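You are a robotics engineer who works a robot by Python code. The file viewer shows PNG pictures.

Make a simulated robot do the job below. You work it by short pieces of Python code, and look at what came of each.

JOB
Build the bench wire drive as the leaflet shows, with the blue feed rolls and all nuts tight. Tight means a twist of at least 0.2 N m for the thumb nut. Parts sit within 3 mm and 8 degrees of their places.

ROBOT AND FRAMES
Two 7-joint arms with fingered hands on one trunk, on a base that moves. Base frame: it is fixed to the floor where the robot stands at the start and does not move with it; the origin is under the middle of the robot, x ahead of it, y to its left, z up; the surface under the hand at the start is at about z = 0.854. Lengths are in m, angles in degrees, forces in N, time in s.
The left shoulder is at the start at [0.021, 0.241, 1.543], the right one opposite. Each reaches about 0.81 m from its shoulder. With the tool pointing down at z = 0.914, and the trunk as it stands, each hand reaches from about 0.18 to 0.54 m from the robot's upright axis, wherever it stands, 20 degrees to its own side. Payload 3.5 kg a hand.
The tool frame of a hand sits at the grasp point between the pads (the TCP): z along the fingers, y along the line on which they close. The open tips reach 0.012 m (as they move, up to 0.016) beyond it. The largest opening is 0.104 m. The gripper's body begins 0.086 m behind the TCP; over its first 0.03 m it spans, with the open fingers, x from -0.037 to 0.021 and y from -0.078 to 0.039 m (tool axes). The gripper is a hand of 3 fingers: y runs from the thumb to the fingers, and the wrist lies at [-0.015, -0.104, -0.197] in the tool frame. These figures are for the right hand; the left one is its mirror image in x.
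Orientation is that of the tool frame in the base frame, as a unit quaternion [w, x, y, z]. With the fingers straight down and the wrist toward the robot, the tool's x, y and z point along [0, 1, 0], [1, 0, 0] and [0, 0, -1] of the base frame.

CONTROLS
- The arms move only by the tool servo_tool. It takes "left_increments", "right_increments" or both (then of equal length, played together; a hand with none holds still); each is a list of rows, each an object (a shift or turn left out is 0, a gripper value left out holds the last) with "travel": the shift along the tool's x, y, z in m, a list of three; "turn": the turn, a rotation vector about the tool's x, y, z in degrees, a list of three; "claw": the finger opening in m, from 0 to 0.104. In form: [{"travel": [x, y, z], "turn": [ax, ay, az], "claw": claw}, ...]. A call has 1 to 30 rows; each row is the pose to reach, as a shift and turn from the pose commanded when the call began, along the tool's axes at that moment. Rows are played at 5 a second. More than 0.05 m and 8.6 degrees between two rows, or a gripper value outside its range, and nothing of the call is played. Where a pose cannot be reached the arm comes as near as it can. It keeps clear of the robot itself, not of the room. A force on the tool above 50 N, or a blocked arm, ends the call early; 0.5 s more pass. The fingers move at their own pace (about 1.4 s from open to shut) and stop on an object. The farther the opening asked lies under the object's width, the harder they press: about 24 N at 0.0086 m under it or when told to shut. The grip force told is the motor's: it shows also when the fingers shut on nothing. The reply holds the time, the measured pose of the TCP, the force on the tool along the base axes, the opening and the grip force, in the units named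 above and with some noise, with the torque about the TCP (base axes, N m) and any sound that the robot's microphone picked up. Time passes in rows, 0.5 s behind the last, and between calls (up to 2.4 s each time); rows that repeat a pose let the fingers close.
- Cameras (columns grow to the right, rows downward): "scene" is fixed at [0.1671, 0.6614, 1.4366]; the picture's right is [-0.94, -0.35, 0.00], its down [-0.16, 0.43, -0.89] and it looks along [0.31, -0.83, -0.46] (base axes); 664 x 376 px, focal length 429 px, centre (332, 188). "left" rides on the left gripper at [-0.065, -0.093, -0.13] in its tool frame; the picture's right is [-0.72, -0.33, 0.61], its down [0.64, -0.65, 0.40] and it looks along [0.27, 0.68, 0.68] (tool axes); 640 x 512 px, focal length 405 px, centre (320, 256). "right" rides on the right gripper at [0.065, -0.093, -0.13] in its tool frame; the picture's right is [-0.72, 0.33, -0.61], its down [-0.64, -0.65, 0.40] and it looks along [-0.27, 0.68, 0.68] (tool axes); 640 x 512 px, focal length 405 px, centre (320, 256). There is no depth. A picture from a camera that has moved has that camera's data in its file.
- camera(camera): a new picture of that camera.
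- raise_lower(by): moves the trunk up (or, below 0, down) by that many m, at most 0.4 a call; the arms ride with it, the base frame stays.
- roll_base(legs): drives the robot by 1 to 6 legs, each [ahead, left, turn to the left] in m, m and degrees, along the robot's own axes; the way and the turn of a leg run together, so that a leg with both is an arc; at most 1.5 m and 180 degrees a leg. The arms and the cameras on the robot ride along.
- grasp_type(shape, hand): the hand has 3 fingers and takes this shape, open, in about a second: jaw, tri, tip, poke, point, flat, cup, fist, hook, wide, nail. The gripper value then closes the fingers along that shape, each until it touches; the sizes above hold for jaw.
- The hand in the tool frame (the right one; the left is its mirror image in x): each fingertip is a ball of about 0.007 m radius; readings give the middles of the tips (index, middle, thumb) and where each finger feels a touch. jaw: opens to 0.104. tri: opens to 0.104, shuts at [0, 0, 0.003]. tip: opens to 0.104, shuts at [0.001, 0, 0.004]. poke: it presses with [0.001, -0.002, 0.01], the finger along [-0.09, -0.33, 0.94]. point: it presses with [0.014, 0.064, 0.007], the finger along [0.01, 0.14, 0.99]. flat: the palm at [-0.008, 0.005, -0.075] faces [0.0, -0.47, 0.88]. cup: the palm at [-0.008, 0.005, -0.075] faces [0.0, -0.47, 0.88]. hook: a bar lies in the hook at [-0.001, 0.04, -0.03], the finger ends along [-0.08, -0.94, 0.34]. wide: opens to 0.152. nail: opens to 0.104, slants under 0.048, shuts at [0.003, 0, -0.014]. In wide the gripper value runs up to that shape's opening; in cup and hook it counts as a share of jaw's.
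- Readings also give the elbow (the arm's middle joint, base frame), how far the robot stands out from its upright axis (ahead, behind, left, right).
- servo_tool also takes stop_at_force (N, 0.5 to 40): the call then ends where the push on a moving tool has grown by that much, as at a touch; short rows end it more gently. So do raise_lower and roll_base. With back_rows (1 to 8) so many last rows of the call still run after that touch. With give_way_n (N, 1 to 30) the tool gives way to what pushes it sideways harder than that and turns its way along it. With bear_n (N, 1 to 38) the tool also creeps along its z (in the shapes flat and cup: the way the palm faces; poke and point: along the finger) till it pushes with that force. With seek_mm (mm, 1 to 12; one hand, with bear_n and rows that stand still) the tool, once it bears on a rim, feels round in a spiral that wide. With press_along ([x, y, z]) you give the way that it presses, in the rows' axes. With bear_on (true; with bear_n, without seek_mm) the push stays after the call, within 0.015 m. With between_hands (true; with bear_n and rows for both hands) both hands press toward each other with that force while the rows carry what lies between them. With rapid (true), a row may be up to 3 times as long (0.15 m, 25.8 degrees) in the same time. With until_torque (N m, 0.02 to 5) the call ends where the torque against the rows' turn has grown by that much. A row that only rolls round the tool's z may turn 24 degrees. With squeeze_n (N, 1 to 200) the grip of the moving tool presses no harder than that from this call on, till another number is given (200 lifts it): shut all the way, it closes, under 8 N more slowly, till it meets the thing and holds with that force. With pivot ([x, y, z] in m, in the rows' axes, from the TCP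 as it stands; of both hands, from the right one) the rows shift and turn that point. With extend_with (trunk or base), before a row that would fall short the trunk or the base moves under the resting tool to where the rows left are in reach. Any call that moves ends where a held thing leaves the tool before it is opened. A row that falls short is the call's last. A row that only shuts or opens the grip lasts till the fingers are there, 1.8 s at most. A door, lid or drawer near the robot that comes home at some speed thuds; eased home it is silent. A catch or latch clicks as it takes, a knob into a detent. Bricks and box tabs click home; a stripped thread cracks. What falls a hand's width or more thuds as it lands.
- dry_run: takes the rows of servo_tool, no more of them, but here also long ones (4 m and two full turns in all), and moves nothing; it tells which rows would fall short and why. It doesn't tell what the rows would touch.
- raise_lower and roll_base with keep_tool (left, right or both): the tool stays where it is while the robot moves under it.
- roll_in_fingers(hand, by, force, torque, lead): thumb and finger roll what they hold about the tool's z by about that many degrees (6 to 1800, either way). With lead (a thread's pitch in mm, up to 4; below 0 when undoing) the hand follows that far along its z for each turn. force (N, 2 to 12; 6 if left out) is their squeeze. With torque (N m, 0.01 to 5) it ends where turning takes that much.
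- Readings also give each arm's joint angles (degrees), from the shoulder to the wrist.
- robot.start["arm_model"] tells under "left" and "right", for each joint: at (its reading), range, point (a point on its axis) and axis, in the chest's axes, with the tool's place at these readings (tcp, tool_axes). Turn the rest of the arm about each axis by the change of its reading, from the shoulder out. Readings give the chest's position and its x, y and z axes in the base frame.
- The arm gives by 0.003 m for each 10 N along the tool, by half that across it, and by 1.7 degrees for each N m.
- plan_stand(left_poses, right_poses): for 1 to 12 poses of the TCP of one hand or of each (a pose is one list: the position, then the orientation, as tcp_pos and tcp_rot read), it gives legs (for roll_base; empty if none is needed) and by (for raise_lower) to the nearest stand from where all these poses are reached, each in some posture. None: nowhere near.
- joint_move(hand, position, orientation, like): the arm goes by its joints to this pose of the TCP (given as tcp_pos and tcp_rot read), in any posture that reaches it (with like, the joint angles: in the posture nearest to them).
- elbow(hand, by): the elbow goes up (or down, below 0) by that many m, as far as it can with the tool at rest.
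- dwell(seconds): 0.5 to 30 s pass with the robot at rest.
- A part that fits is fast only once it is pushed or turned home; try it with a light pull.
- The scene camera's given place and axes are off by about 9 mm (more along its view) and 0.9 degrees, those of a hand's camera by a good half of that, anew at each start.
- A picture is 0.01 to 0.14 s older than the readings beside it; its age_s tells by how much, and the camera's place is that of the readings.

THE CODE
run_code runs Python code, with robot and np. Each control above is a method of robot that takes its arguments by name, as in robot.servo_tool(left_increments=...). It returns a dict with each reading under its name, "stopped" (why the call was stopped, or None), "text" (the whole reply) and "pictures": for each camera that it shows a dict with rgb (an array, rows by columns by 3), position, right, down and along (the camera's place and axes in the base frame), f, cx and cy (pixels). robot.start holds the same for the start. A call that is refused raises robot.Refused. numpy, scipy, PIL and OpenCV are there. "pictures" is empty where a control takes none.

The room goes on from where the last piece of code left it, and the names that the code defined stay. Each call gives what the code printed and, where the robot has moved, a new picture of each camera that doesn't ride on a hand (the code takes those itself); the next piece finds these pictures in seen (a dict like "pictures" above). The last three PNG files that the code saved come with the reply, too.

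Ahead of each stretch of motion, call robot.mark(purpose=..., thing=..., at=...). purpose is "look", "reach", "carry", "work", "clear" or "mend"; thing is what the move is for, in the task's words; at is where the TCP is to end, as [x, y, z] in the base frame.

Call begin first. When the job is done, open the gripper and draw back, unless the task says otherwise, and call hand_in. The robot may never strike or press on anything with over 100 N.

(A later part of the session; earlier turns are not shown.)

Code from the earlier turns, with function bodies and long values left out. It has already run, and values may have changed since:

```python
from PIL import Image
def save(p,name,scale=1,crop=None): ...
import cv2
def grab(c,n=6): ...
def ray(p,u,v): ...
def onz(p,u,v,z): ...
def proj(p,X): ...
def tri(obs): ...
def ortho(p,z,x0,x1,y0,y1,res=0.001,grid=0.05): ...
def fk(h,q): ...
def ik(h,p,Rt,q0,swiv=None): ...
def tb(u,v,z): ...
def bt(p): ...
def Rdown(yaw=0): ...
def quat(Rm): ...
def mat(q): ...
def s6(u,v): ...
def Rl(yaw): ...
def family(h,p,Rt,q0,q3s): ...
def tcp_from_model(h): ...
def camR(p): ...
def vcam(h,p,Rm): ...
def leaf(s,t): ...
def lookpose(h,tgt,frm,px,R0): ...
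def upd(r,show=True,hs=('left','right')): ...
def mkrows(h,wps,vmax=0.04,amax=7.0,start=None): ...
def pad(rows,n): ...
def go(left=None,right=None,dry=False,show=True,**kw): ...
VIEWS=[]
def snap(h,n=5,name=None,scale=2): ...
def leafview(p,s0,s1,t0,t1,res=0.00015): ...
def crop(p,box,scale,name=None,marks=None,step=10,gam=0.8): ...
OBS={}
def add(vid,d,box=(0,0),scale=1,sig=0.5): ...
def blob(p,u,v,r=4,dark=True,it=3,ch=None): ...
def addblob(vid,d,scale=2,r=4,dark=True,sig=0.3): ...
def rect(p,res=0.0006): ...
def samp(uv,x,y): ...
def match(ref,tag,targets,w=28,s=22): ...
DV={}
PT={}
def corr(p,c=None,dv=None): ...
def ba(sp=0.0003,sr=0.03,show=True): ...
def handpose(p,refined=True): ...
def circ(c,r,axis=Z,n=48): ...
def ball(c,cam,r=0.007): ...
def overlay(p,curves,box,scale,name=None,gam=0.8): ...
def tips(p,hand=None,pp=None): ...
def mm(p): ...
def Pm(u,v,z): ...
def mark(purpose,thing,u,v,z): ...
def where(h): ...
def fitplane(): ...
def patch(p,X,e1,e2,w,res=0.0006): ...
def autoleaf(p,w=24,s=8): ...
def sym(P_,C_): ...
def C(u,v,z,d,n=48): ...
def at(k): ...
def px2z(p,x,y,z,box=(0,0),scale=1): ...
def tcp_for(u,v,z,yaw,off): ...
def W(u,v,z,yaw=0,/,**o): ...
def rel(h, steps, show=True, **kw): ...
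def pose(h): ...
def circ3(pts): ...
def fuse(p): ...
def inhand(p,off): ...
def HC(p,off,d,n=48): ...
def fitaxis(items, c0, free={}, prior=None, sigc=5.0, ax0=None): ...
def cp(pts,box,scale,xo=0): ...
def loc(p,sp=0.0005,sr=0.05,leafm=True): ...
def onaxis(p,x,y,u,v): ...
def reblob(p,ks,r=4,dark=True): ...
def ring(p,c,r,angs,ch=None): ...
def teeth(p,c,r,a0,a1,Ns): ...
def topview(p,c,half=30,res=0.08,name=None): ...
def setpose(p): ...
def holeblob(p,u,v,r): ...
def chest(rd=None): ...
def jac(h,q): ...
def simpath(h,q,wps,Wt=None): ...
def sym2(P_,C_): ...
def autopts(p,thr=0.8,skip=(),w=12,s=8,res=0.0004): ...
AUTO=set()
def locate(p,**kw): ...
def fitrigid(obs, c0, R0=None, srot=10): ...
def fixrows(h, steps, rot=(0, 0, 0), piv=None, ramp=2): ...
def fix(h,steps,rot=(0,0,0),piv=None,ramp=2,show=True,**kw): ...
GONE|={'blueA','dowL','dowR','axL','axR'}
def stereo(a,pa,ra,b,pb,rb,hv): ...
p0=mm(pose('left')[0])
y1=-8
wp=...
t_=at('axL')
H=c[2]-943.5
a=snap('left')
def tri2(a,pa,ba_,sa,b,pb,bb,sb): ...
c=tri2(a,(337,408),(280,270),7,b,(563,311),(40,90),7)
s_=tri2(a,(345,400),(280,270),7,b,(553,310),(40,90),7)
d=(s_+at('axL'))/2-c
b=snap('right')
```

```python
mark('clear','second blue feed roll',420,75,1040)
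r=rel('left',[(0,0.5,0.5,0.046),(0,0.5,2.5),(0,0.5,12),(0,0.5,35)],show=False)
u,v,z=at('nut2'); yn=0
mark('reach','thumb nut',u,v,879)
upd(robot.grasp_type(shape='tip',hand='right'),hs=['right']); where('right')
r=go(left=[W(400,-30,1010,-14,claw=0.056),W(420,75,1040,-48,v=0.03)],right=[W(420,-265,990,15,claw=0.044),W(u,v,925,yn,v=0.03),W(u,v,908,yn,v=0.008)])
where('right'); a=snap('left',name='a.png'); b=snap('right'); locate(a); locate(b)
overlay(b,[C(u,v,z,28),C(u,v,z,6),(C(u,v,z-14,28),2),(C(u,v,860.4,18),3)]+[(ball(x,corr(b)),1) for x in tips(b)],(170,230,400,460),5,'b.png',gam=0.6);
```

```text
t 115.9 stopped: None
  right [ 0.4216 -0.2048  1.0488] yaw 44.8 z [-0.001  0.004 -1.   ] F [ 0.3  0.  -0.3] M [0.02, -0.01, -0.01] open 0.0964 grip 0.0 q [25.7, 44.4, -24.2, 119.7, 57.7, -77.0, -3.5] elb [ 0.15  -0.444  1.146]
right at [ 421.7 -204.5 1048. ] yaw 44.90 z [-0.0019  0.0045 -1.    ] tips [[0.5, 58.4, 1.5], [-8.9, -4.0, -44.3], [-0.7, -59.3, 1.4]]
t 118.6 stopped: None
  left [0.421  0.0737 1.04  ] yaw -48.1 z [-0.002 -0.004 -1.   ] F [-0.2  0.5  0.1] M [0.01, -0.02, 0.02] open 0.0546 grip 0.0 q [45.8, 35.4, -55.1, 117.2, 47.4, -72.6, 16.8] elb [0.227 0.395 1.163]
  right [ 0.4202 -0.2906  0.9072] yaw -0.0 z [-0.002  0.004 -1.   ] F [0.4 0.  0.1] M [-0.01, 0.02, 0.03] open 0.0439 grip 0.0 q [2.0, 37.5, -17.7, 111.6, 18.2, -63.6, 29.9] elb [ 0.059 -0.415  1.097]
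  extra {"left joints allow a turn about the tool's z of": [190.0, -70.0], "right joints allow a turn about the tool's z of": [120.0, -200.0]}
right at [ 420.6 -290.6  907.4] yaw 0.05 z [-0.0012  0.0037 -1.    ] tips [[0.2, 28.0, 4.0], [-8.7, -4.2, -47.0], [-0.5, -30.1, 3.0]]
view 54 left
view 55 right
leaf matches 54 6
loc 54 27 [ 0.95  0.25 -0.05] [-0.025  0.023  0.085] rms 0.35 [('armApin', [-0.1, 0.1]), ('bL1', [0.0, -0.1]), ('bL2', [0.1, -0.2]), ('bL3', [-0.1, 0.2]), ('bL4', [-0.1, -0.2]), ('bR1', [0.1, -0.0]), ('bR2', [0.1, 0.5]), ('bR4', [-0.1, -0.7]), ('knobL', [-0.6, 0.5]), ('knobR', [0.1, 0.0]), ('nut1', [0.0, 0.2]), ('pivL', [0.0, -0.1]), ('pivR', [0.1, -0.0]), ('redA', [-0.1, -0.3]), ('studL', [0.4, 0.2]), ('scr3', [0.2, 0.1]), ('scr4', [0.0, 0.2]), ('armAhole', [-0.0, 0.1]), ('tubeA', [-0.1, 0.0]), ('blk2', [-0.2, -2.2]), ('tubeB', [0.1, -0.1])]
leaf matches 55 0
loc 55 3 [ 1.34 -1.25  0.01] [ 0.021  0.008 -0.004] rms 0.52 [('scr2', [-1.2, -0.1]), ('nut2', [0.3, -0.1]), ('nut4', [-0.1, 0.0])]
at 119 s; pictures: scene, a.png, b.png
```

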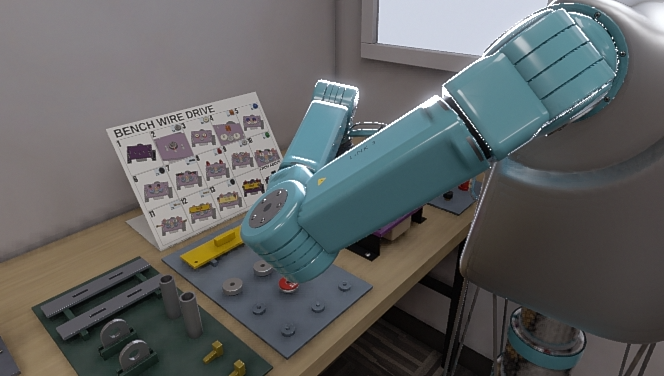

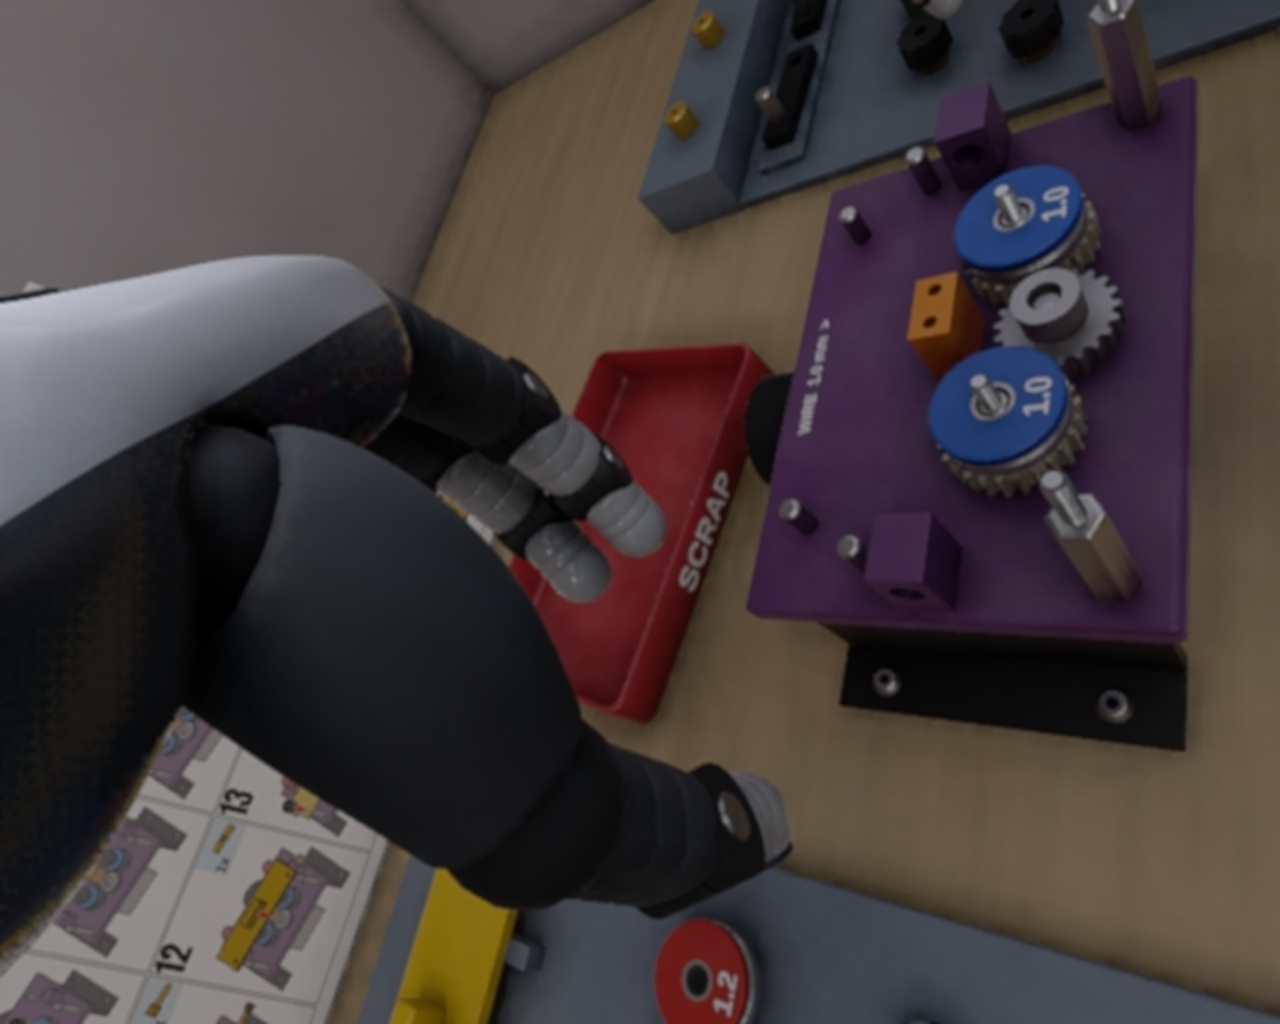

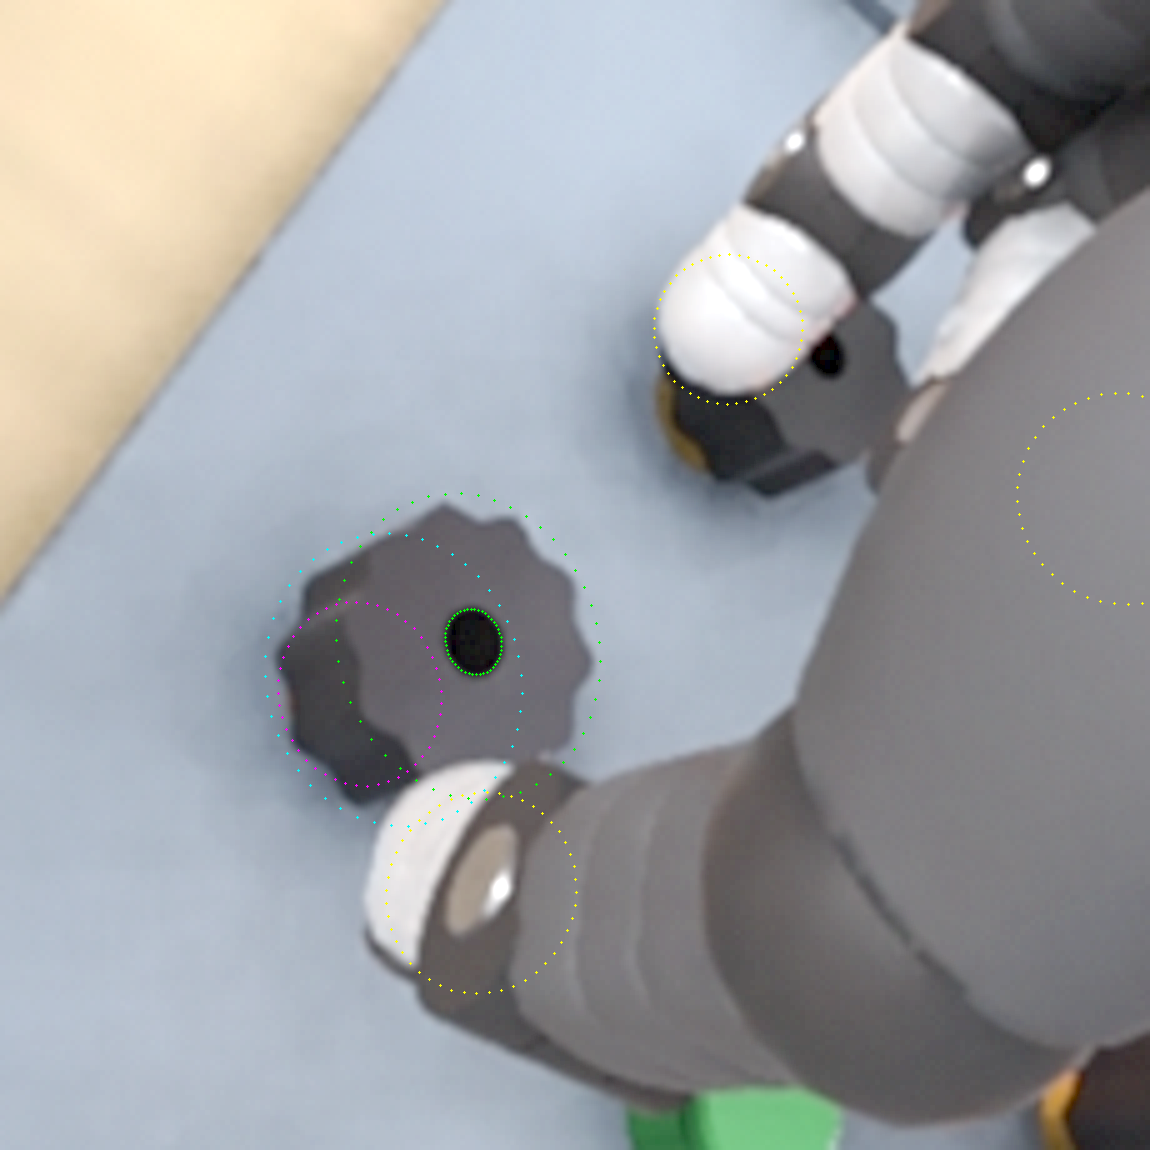

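```python
def prune(thr=1.5):
    for k in list(OBS):
        if k[1] in PT and k in AUTO and np.linalg.norm(proj(corr(VIEWS[k[0]]),PT[k[1]])-OBS[k][:2])>thr: OBS.pop(k)
add(55,dict(nut1=(826,355)),(170,230),5,0.5); add(36,dict(capA=(293,207),nut1=(61,747),capB=(824,1022)),(170,230),5,0.6)
for k in [k for k in OBS if k[0] in (37,41,42,46,47,50,51,53,52)]: OBS.pop(k)
prune(); ba(sp=0.0005,sr=0.04,show=False)
for i in sorted(set(k[0] for k in OBS)):
    if i: print(i,VIEWS[i]['hand'],(bt(VIEWS[i]['R0']@DV[i][:3])*1000).round(1),np.degrees(DV[i][3:]).round(2),end=' | ')
print(); print({k:at(k).round(1).tolist() for k in ['nut1','nut2','nut3','nut4','axL','axR','studL','studR']}, mm(handpose(b)[0]))
```

```text
left [-1.6   5.25  7.88] [0.173 0.065 0.47 ] +- [0.65 0.59 0.8 ] [0.032 0.037 0.028]
right [ 6.92 -1.28 -0.32] [ 0.095 -0.034 -0.064] +- [0.73 0.51 0.79] [0.04  0.036 0.033]
scene [ 5.84 -1.2  -7.77] [-0.293 -0.381  0.584] +- [1.36 1.66 1.05] [0.075 0.076 0.063]
cost 190.88955137092856 1467
1 left [-0.1  0.4 -0.1] [-0.02 -0.   -0.01] | 2 right [-0.6  0.4 -0.1] [-0.01 -0.02  0.03] | 3 left [ 0.3 -0.5  0.2] [ 0.03  0.02 -0.01] | 4 right [-0.  -0.1 -0.3] [-0.02 -0.    0.01] | 5 left [-0.5  0.1  0.5] [-0.01  0.01  0.  ] | 6 right [ 0.2  0.1 -0.3] [-0.01  0.03  0.02] | 7 left [ 0.4  0.4 -0.1] [ 0.   -0.01 -0.01] | 8 right [-0.3 -0.1 -0. ] [-0.01 -0.03 -0.01] | 9 left [ 0.2 -0.1  0.7] [0.03 0.01 0.01] | 11 left [ 0.2 -0.1 -0.1] [ 0.03 -0.01 -0.  ] | 13 left [0.1 0.  0.1] [0.01 0.01 0.  ] | 21 left [-0.   0.2 -0.1] [-0.01  0.04  0.03] | 24 left [-0.1 -0.1  0.3] [-0.01  0.01  0.  ] | 27 left [-0.   0.6  0.1] [-0.02 -0.03 -0.02] | 29 left [-0.6 -0.2 -0.3] [ 0.   -0.01  0.02] | 32 left [ 0.1  0.  -0.3] [-0.01 -0.07 -0.05] | 34 right [-0.5 -0.2 -0.8] [-0.03 -0.01 -0.01] | 35 right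 [ 0.1 -0.6 -0.1] [ 0.01  0.01 -0.01] | 36 right [ 0.1  0.4 -0.2] [-0. -0. -0.] | 38 right [ 0.2 -0.1  0.8] [ 0.   -0.   -0.06] | 43 left [-0.1 -0.4 -0.2] [-0.05  0.05 -0.01] | 44 right [ 0.5 -0.4  0.4] [0.05 0.01 0.03] | 45 left [ 0.2  0.2 -0.3] [ 0.02  0.   -0.03] | 48 left [-0.3 -0.2  0.1] [ 0.02 -0.03 -0.01] | 49 left [ 0.6  0.3 -0.2] [0.02 0.01 0.04] | 54 left [-0.6  0.1 -0.6] [-0.02  0.01  0.06] | 55 right [ 0.8 -0.1  0.8] [ 0.02  0.01 -0.01] | 
{'nut1': [475.6, -313.1, 881.3], 'nut2': [420.4, -291.0, 881.2], 'nut3': [359.2, -306.0, 881.2], 'nut4': [430.1, -396.1, 881.2], 'axL': [396.6, -36.3, 954.6], 'axR': [395.7, -108.5, 954.6], 'studL': [365.9, 13.9, 986.6], 'studR': [363.6, -158.0, 986.8]} [ 421.4 -290.7  908.2]
at 119 s; pictures: none, as the robot has not moved
```

```python
setpose(b); u,v,z=at('nut2'); g=tcp_for(u,v,z-2.6,yn,(0,0,0))
r=go(right=[W(g[0],g[1],892,yn,v=0.008),W(*g,yn,v=0.006),W(*g,yn,n=1),W(*g,yn,claw=0.0,n=3)],squeeze_n=8)
where('right'); GONE.add('nut2')
assert len(r['right_touch'])==2 and 0.018<r['right_opening']<0.028
p0=mm(pose('right')[0]); t_=at('axR'); y1=8; g=tcp_for(t_[0],t_[1],984,y1,(0,0,0))
mark('carry','thumb nut onto the right axle',g[0],g[1],974)
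wp=[W(p0[0],p0[1],895,yn,v=0.009),W(424,-275,955,yn),W(425,-200,1010,3),W(410,-130,1008,y1),W(g[0],g[1],998,y1,v=0.02),W(*g,y1,v=0.006)]
r=go(right=wp); where('right')
a=snap('left'); b=snap('right'); locate(a); locate(b)
Image.fromarray(np.hstack([crop(a,(440,20,560,140),7,gam=0.55),crop(b,(240,280,360,400),7,gam=0.55)])).save('a.png')
```

```text
t 122.1 stopped: None
  right [ 0.4201 -0.291   0.8794] yaw 0.1 z [ 0.002 -0.001 -1.   ] F [-0.1 -0.5  1.1] M [0.0, 0.0, -0.02] open 0.0195 grip 8.0 q [0.9, 35.7, -18.8, 107.0, 15.5, -58.5, 29.4] elb [ 0.056 -0.409  1.09 ]
  extra {'left_mean force': [0.12, -0.02, 0.01], 'right_mean force': [0.01, 0.15, 0.17], 'right_touch': [[0.0014, 0.0134, 0.004], None, [-0.0007, -0.0129, 0.0018]], "right joints allow a turn about the tool's z of": [200.0, -200.0]}
right at [ 419.8 -291.2  879.2] yaw 0.10 z [ 0.0035 -0.0017 -1.    ] tips [[-0.2, 17.8, 4.3], [-9.7, -3.8, -52.2], [-0.5, -18.0, 3.2]]
Traceback (most recent call last):
  File "code75", line 5, in <module>
    assert len(r['right_touch'])==2 and 0.018<r['right_opening']<0.028
           ^^^^^^^^^^^^^^^^^^^^^^^^^^^^^^^^^^^^^^^^^^^^^^^^^^^^^^^^^^^
AssertionError
at 122 s; pictures: scene
```

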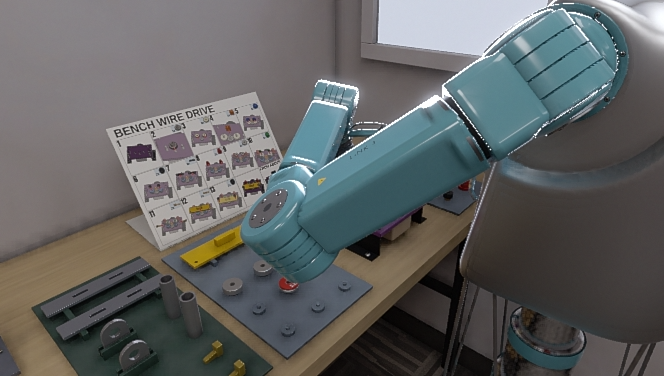

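```python
def ntouch(r,h): return sum(t is not None for t in r.get(h+'_touch',[]))
p0=mm(pose('right')[0]); t_=at('axR'); y1=8; g=tcp_for(t_[0],t_[1],984,y1,(0,0,0))
mark('carry','thumb nut onto the right axle',g[0],g[1],974)
wp=[W(p0[0],p0[1],895,yn,v=0.009),W(424,-275,955,yn),W(425,-200,1010,3),W(410,-130,1008,y1),W(g[0],g[1],998,y1,v=0.02),W(*g,y1,v=0.006)]
r=go(right=wp); where('right')
a=snap('left'); b=snap('right'); locate(a); locate(b)
Image.fromarray(np.hstack([crop(a,(440,20,560,140),7,gam=0.55),crop(b,(240,280,360,400),7,gam=0.55)])).save('a.png')
```

```text
t 125.3 stopped: None
  right [ 0.3978 -0.1076  0.9827] yaw 7.7 z [-0.003 -0.001 -1.   ] F [ 0.3  0.6 -0.2] M [0.01, 0.0, -0.01] open 0.0203 grip 8.6 q [16.1, 19.7, -38.4, 123.9, 3.5, -90.7, 36.2] elb [ 0.123 -0.324  1.064]
  extra {'right_touch': [[0.0014, 0.0129, 0.0041], None, [-0.0008, -0.0118, 0.0037]], "right joints allow a turn about the tool's z of": [50.0, -240.0]}
right at [ 397.9 -107.7  982.4] yaw 7.79 z [-0.0018 -0.0009 -1.    ] tips [[-0.2, 17.8, 4.3], [-9.0, -3.4, -59.3], [-0.5, -18.0, 3.2]]
view 56 left
view 57 right
leaf matches 56 6
loc 56 21 [ 0.68  0.06 -0.18] [-0.032  0.03   0.072] rms 0.73 [('armApin', [0.8, -0.5]), ('bL1', [0.0, -0.0]), ('bL2', [0.1, -0.7]), ('bL3', [-0.2, 0.4]), ('bL4', [-0.2, -0.3]), ('bR3', [1.5, -4.2]), ('knobL', [-0.4, 0.6]), ('knobR', [0.1, 0.3]), ('pivL', [0.2, -0.3]), ('redA', [0.0, -0.0]), ('studL', [0.3, -0.0]), ('scr3', [0.1, 0.2]), ('scr4', [0.1, 0.2]), ('tubeA', [-0.1, 0.1]), ('tubeB', [0.0, 0.1])]
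leaf matches 57 14
loc 57 22 [0.14 0.66 0.01] [ 0.057  0.003 -0.028] rms 0.15 [('bL2', [0.1, 0.1]), ('bL4', [0.2, 0.2]), ('knobL', [-0.0, -0.1]), ('knobR', [-0.2, 0.4]), ('nut1', [-0.1, 0.3]), ('pivL', [-0.2, 0.0]), ('armAhole', [0.2, -0.5]), ('armBpin', [-0.4, 0.1])]
at 125 s; pictures: scene, a.png
```

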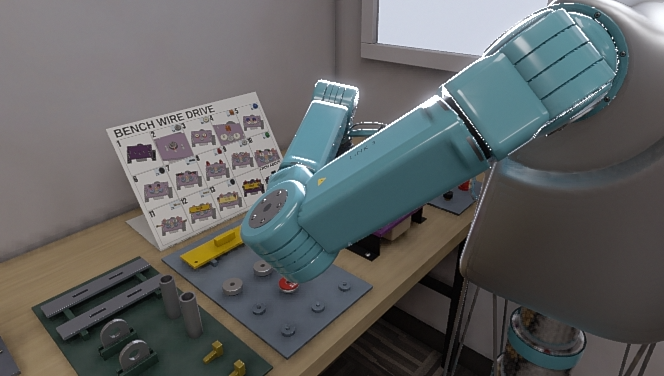

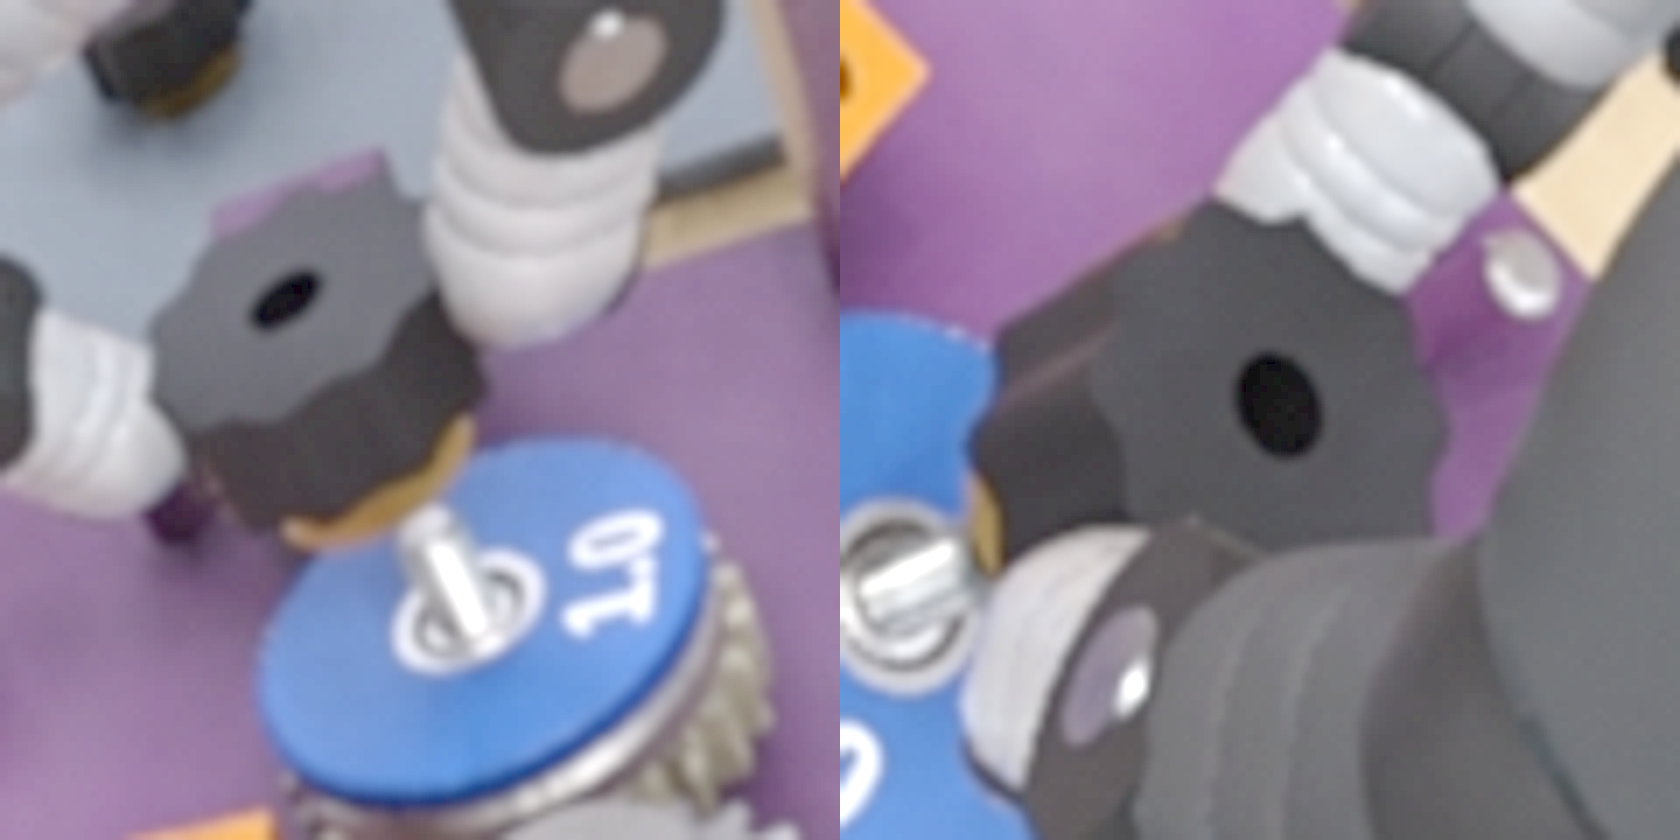

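```python
bl,br=(440,20),(240,280)
items=[(a,cp([(286,299)],bl,7),0,0),(b,cp([(1280,405)],br,7,840),0,0),
(a,cp([(288,540),(330,549),(390,527),(440,490),(470,445)],bl,7),'h2','Dc'),(b,cp([(970,485),(972,530),(988,570)],br,7,840),'h2','Dc'),
(a,cp([(150,335),(205,420),(290,408),(375,365),(432,290),(310,190)],bl,7),0,'D'),(b,cp([(1090,385),(1120,490),(1210,200),(1300,222),(1410,305),(1450,430)],br,7,840),0,'D'),
(a,cp([(250,532),(487,385)],bl,7),'h1','D'),(b,cp([(966,445),(1000,330)],br,7,840),'h1','D')]
c,ax,d=fitaxis(items,inhand(b,(0,0,-2.3)),dict(h1=(14,1),h2=(21,0.4),D=(26,0.5),Dc=(18,2)))
print('bottom',mm(c+ax*d['h2']/1000),'stud',at('axR'),'hand',mm(handpose(b)[0]))
cs=[circ(c,.003,ax),circ(c,d['D']/2000,ax),(circ(c+ax*d['h1']/1000,d['D']/2000,ax),2),(circ(c+ax*d['h2']/1000,d['Dc']/2000,ax),3),(C(*at('axR'),6),1)]
Image.fromarray(np.hstack([overlay(a,cs,(440,20,560,140),7,gam=.55),overlay(b,cs,(240,280,360,400),7,gam=.55)])).save('a.png')
```

```text
c [ 397.8 -107.7  985.7] axis [ 0.005 -0.012 -1.   ] tilt 0.7 {'h1': 14.15, 'h2': 20.88, 'D': 25.6, 'Dc': 18.04} sd [0.14 0.25 0.28] [0.8 1. ] rms 0.86
bottom [ 397.9 -107.9  964.8] stud [ 395.6686 -108.4846  954.6184] hand [ 397.7 -108.1  982.3]
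at 125 s; pictures: a.png
```

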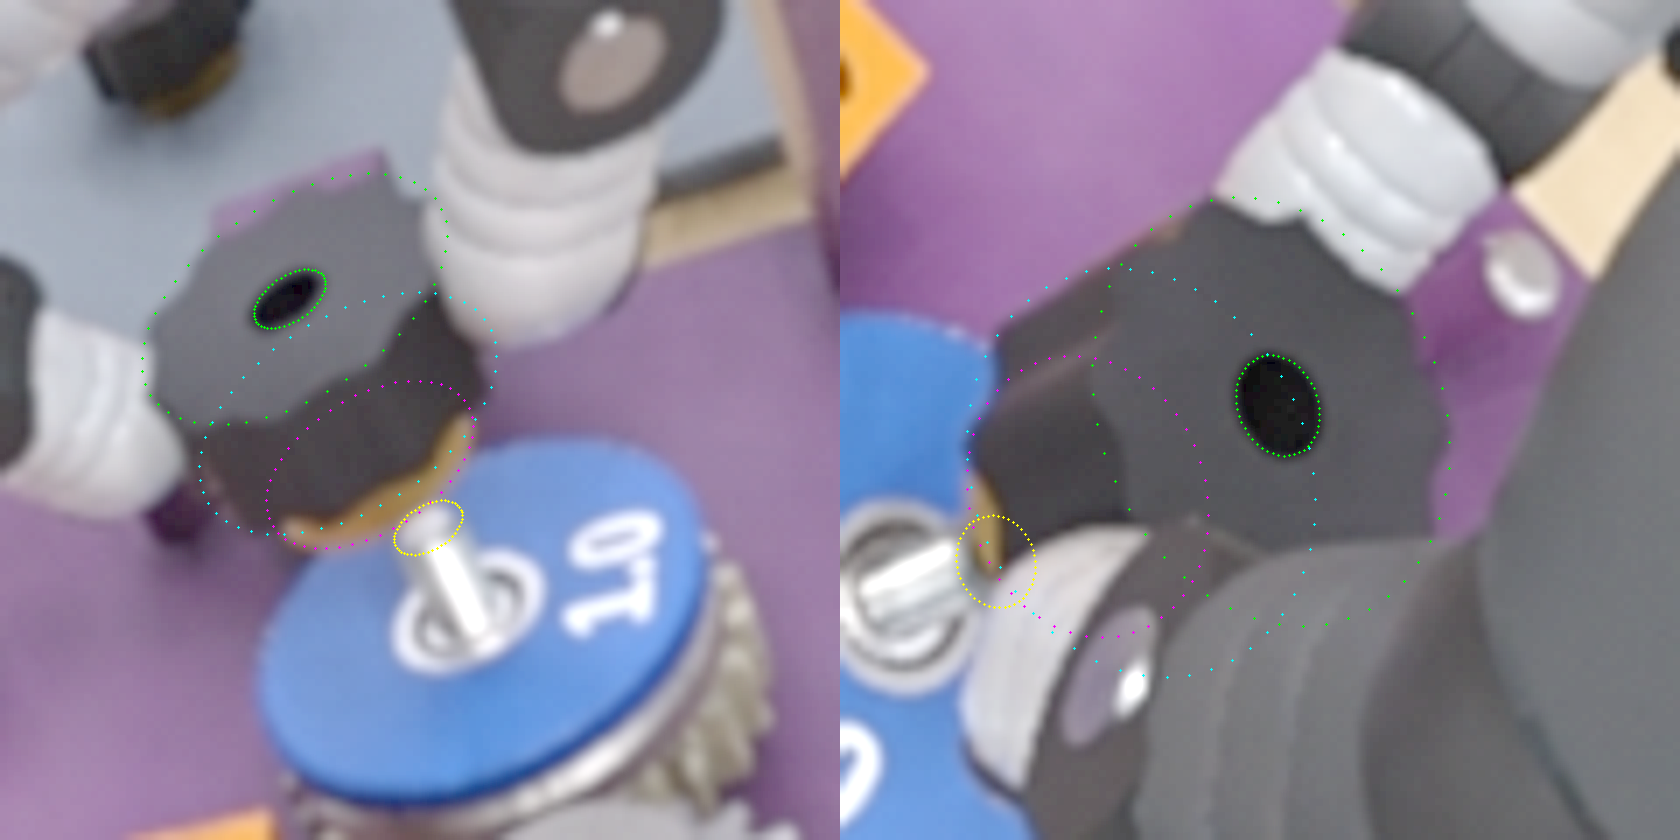

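```python
setpose(b); mark('work','thumb nut onto the right axle',395.7,-108.5,961)
d=at('axR')-mm(c+ax*d['h2']/1000); print(d)
r=rel('right',[(d[0]*.8,d[1]*.8,-2),(d[0]*.9,d[1]*.9,-5)]+[(d[0]*.9,d[1]*.9,-x) for x in [7,9,11,13,15,17,19,21]],stop_at_force=3)
where('right'); a=snap('left'); b=snap('right'); locate(a); locate(b)
def nutcs(u,v,z): return [C(u,v,z,6),C(u,v,z,25.6),(C(u,v,z-14,25.6),2),(C(u,v,z-21,18),3)]
zt=mm(handpose(b)[0])[2]+3.4; t_=at('axR')
Image.fromarray(np.hstack([overlay(a,nutcs(t_[0],t_[1],zt),(440,20,560,140),7,gam=.55),overlay(b,nutcs(t_[0],t_[1],zt),(240,280,360,400),7,gam=.55)])).save('a.png')
```

```text
[ -2.2314  -0.5846 -10.1816]
t 128.0 stopped: stopped in row 10 (right hand): the force on the tool changed by as much as was asked; the commanded pose now lies on the row's line, as far along as the tool got
  right [ 0.3952 -0.1079  0.9655] yaw 7.7 z [-0.001 -0.002 -1.   ] F [0.9 0.  1.4] M [0.01, 0.02, -0.04] open 0.0195 grip 8.1 q [14.2, 20.2, -39.0, 122.1, 2.2, -87.2, 36.7] elb [ 0.114 -0.33   1.061]
  extra {'right_touch': [[0.0011, 0.0131, 0.0032], None, [-0.0007, -0.0133, 0.0032]], "right joints allow a turn about the tool's z of": [60.0, -240.0], 'stopped in row 10 (right hand)': "the force on the tool changed by as much as was asked; the commanded pose now lies on the row's line, as far along as the tool got"}
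right at [ 395.5 -107.1  966. ] yaw 7.78 z [-0.0009 -0.0013 -1.    ] tips [[0.3, 17.1, 3.9], [-9.0, -3.4, -59.3], [-0.5, -18.0, 3.2]]
view 58 left
view 59 right
leaf matches 58 6
loc 58 24 [ 0.91  0.15 -0.03] [-0.024  0.     0.079] rms 0.38 [('armApin', [-0.1, 0.1]), ('bL1', [0.0, -0.2]), ('bL2', [0.0, -0.3]), ('bL3', [0.0, 0.2]), ('bL4', [0.0, -0.3]), ('bR1', [0.4, 0.5]), ('bR2', [-0.2, 0.7]), ('bR3', [-0.3, 0.0]), ('knobL', [-0.5, 0.5]), ('knobR', [0.1, 0.1]), ('pivL', [0.1, -0.2]), ('redA', [-0.0, 0.0]), ('studL', [0.2, -0.2]), ('scr3', [0.1, 0.1]), ('scr4', [0.0, 0.2]), ('tubeA', [-0.1, -0.0]), ('blk2', [-0.1, -2.1]), ('tubeB', [0.1, -0.1])]
leaf matches 59 12
loc 59 18 [0.42 1.14 0.57] [ 0.021 -0.018 -0.032] rms 0.13 [('bL2', [0.2, 0.2]), ('bL4', [0.1, 0.2]), ('knobL', [-0.1, -0.3]), ('nut1', [0.3, 0.3]), ('pivL', [0.0, -0.0]), ('armAhole', [-0.3, -0.2])]
at 128 s; pictures: scene, a.png
```

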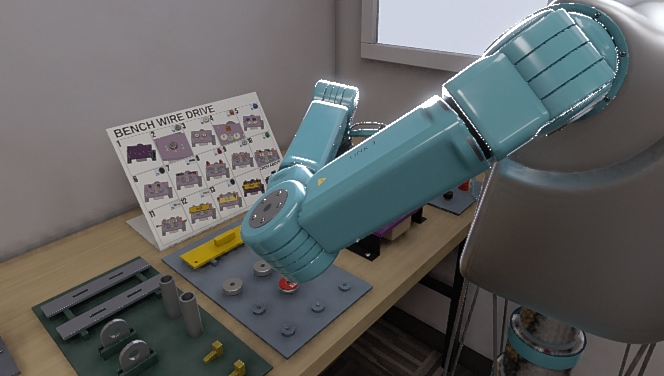

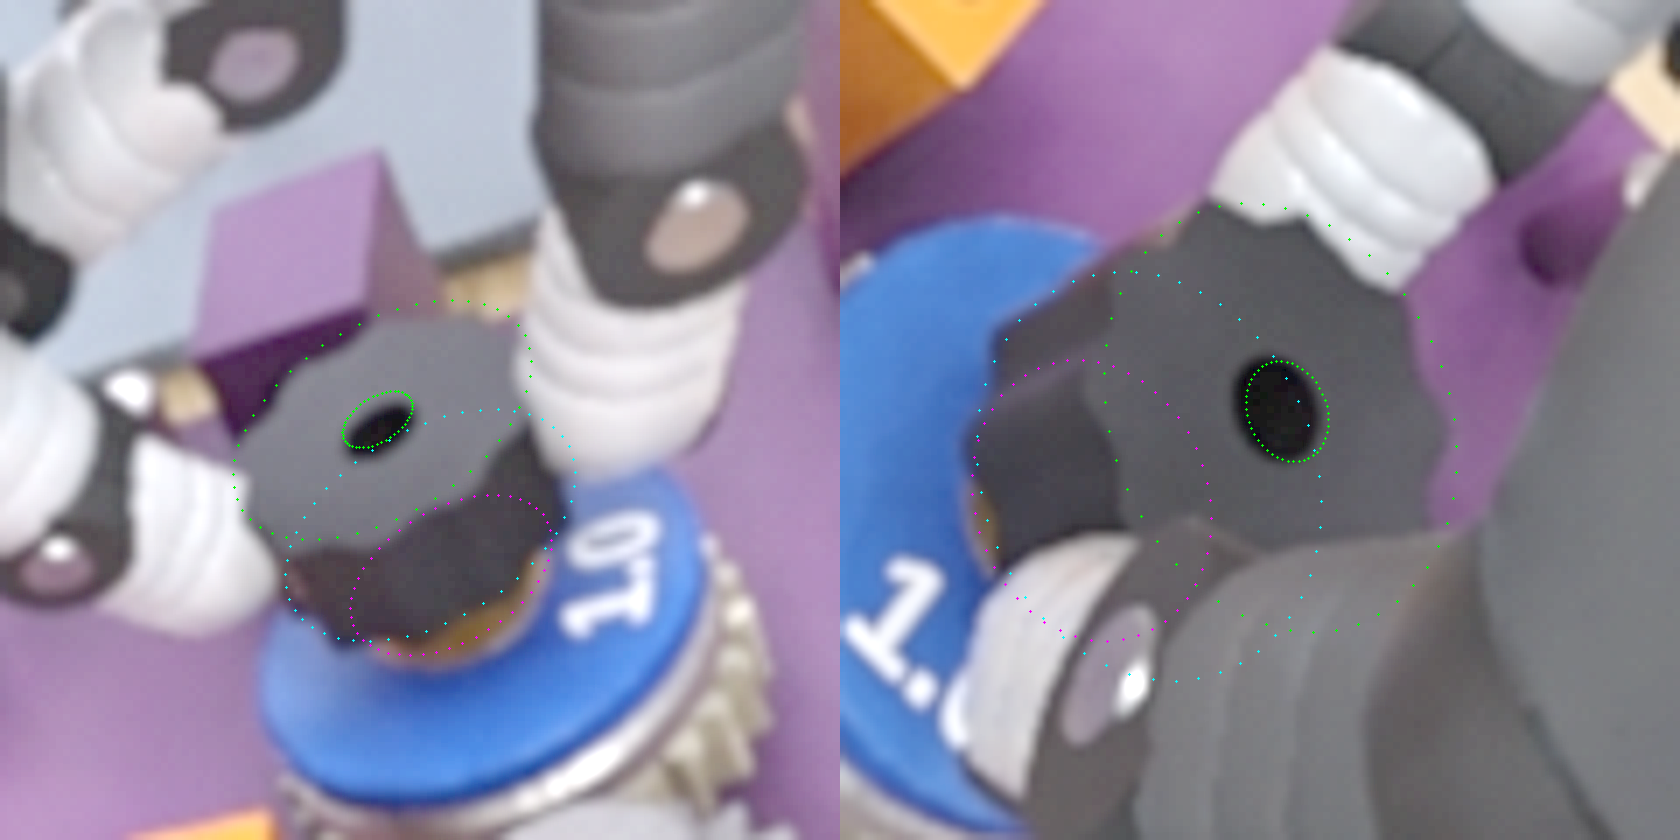

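```python
def nutz(t_,hv='right'):
    a=snap('left'); b=snap('right'); import io,contextlib
    with contextlib.redirect_stdout(io.StringIO()): locate(a); locate(b)
    out=[]
    for p in (a,b):
        z0=mm(pose(hv)[0])[2]+3; q=proj(corr(p),Pm(t_[0],t_[1],z0)); g_=cv2.GaussianBlur(p['rgb'].astype(np.float32).max(2),(0,0),2); x,y=q.astype(int); w=g_[y-12:y+13,x-12:x+13]; j,i=np.unravel_index(w.argmin(),w.shape)
        out.append(blob(p,x-12+i+.5,y-12+j+.5,9))
    X,e=tri([(corr(a),*out[0]),(corr(b),*out[1])]); print('nut top',mm(X),e)
    qa=np.array(out[0]).astype(int); qb=np.array(out[1]).astype(int); zt=mm(X)[2]
    Image.fromarray(np.hstack([overlay(p,nutcs(t_[0],t_[1],zt),(q[0]-60,q[1]-50,q[0]+60,q[1]+70),7,gam=.55) for p,q in ((a,qa),(b,qb))])).save('a.png')
    return mm(X)
print(nutz(t_))
r=upd(robot.roll_in_fingers(hand='right',by=720,lead=1.0,torque=0.3,force=6),hs=['right']); where('right'); nutz(t_)
```

```text
view 60 left
view 61 right
nut top [ 395.8 -108.1  967.8] [array([-0.1, -0.1]), array([-0.2,  0.1])]
[ 395.8 -108.1  967.8]
t 164.1 stopped: None
  right [ 0.3946 -0.1088  0.9648] yaw 7.7 z [-0.003 -0.001 -1.   ] F [ 0.1  0.6 -0.5] M [0.02, -0.02, 0.01] open 0.0253 grip 0.1 q [13.9, 20.3, -39.0, 122.1, 2.1, -86.9, 36.7] elb [ 0.115 -0.332  1.062]
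  extra {'fingers rolled': 722.0, 'strokes': 18}
right at [ 395.  -108.3  964.1] yaw 7.80 z [-0.002  -0.0008 -1.    ] tips [[4.8, 20.9, 3.5], [-8.5, -3.4, -52.6], [-3.7, -21.9, 3.5]]
view 62 left
view 63 right
nut top [ 395.8 -108.1  964.8] [array([-0.1, -0. ]), array([-0.1,  0. ])]
at 164 s; pictures: scene, a.png
```

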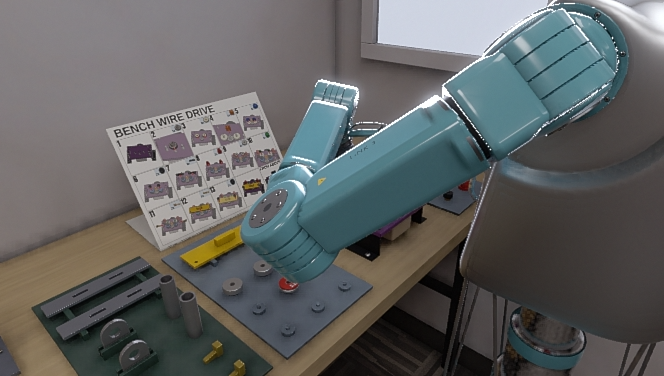

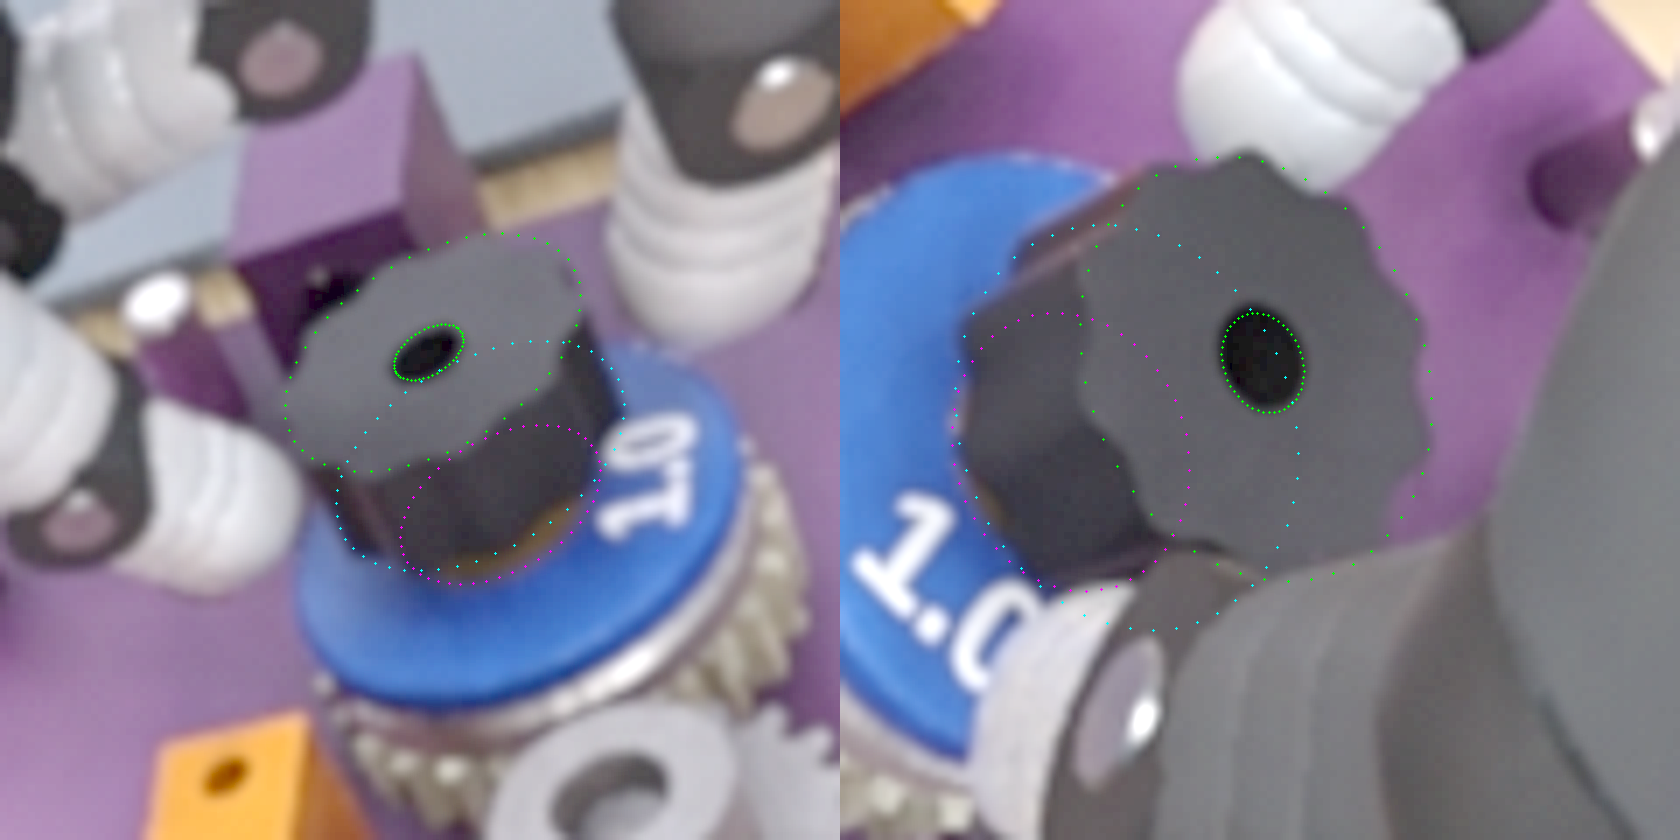

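```python
r=upd(robot.roll_in_fingers(hand='right',by=720,lead=1.5,torque=0.3,force=8),hs=['right']); where('right'); nutz(t_); print(r['text'][:400])
```

```text
t 202.6 stopped: the twist at the wrist rose to the torque asked for
  right [ 0.3959 -0.1098  0.9613] yaw 106.8 z [-0.006 -0.    -1.   ] F [ 0.2 -1.3  1.1] M [-0.02, -0.02, -0.02] open 0.0295 grip 0.0 q [40.6, 30.0, -47.9, 91.6, 80.5, -82.3, -65.1] elb [ 0.219 -0.374  1.14 ]
  extra {'left_mean force': [-0.19, 0.02, -0.08], 'right_mean force': [-0.35, 0.03, 0.12], 'fingers rolled': 198.0, 'strokes': 6}
right at [ 395.6 -108.8  961.7] yaw 106.85 z [-0.0059  0.0002 -1.    ] tips [[0.0, 23.0, 4.5], [-8.1, -4.3, -47.9], [-1.4, -23.4, 2.3]]
view 64 left
view 65 right
nut top [ 400.8 -101.9  958.1] [array([ 4.9, -0.7]), array([5.3, 4.1])]
clock: 202.6
left_tcp_pos: [0.4202, -0.0784, 1.0401]
left_tcp_rot: [0.001, 0.983, 0.186, -0.002]
left_force: [0.6, 0.8, -0.1]
left_mean force: [-0.19, 0.02, -0.08]
left_wrist_torque: [0.02, 0.04, -0.02]
left_opening: 0.0546
left_finger_force: 0.1
left_shape: jaw
left_fingertips: [[-0.0059, 0.0346, 0.0042], [0.0104, 0.0345, 0.0037], [-0.0002, -0.0361, 0.0031]]
left_joint angles: [45.8, 35.4, -55.1,
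at 203 s; pictures: scene, a.png
```

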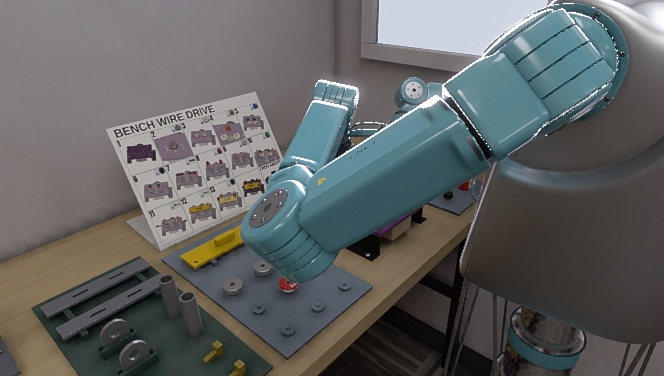

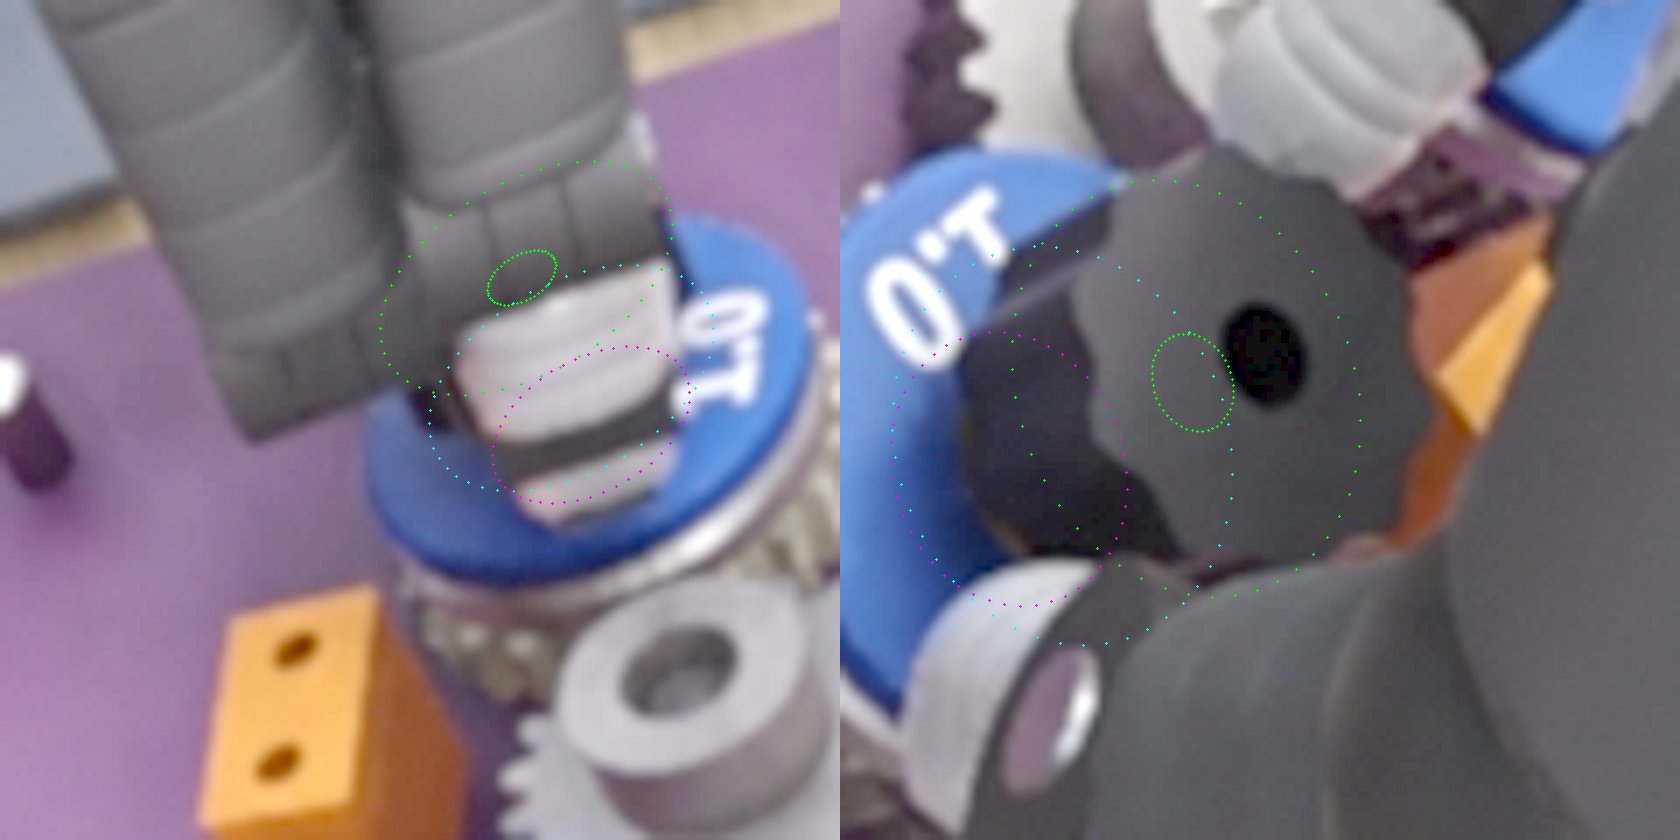

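```python
save(VIEWS[64],'a.png',2); save(VIEWS[65],'b.png',2)
b=VIEWS[65]; print(onaxis(b,*blob(b,*proj(corr(b),Pm(395.8,-108.1,964.3)),11),395.8,-108.1)); print(r['text'][-700:])
```

```text
(np.float64(964.82), array([-0.35, -0.76]))
ight_mean force: [-0.35, 0.03, 0.12]
right_wrist_torque: [-0.02, -0.02, -0.02]
right_opening: 0.0295
right_finger_force: 0.0
right_shape: tip
right_fingertips: [[0.0, 0.023, 0.0045], [-0.0081, -0.0043, -0.0479], [-0.0014, -0.0234, 0.0023]]
right_joint angles: [40.6, 30.0, -47.9, 91.6, 80.5, -82.3, -65.1]
right_elbow: [0.0737, -0.4269, 1.1398]
trunk travel left (down, up): [-0.437, 0.317]
robot x, y, heading: [0.0024, 0.0009, -20.6]
stands out: [0.496, 0.24, 0.469, 0.45]
chest position: [0.0148, -0.0056, 1.3434]
chest axes: [[0.9352, -0.3514, -0.0442], [0.3518, 0.9361, 0.0], [0.0413, -0.0155, 0.999]]
fingers rolled: 198.0
strokes: 6
stopped: the twist at the wrist rose to the torque asked for
at 203 s; pictures: a.png, b.png
```

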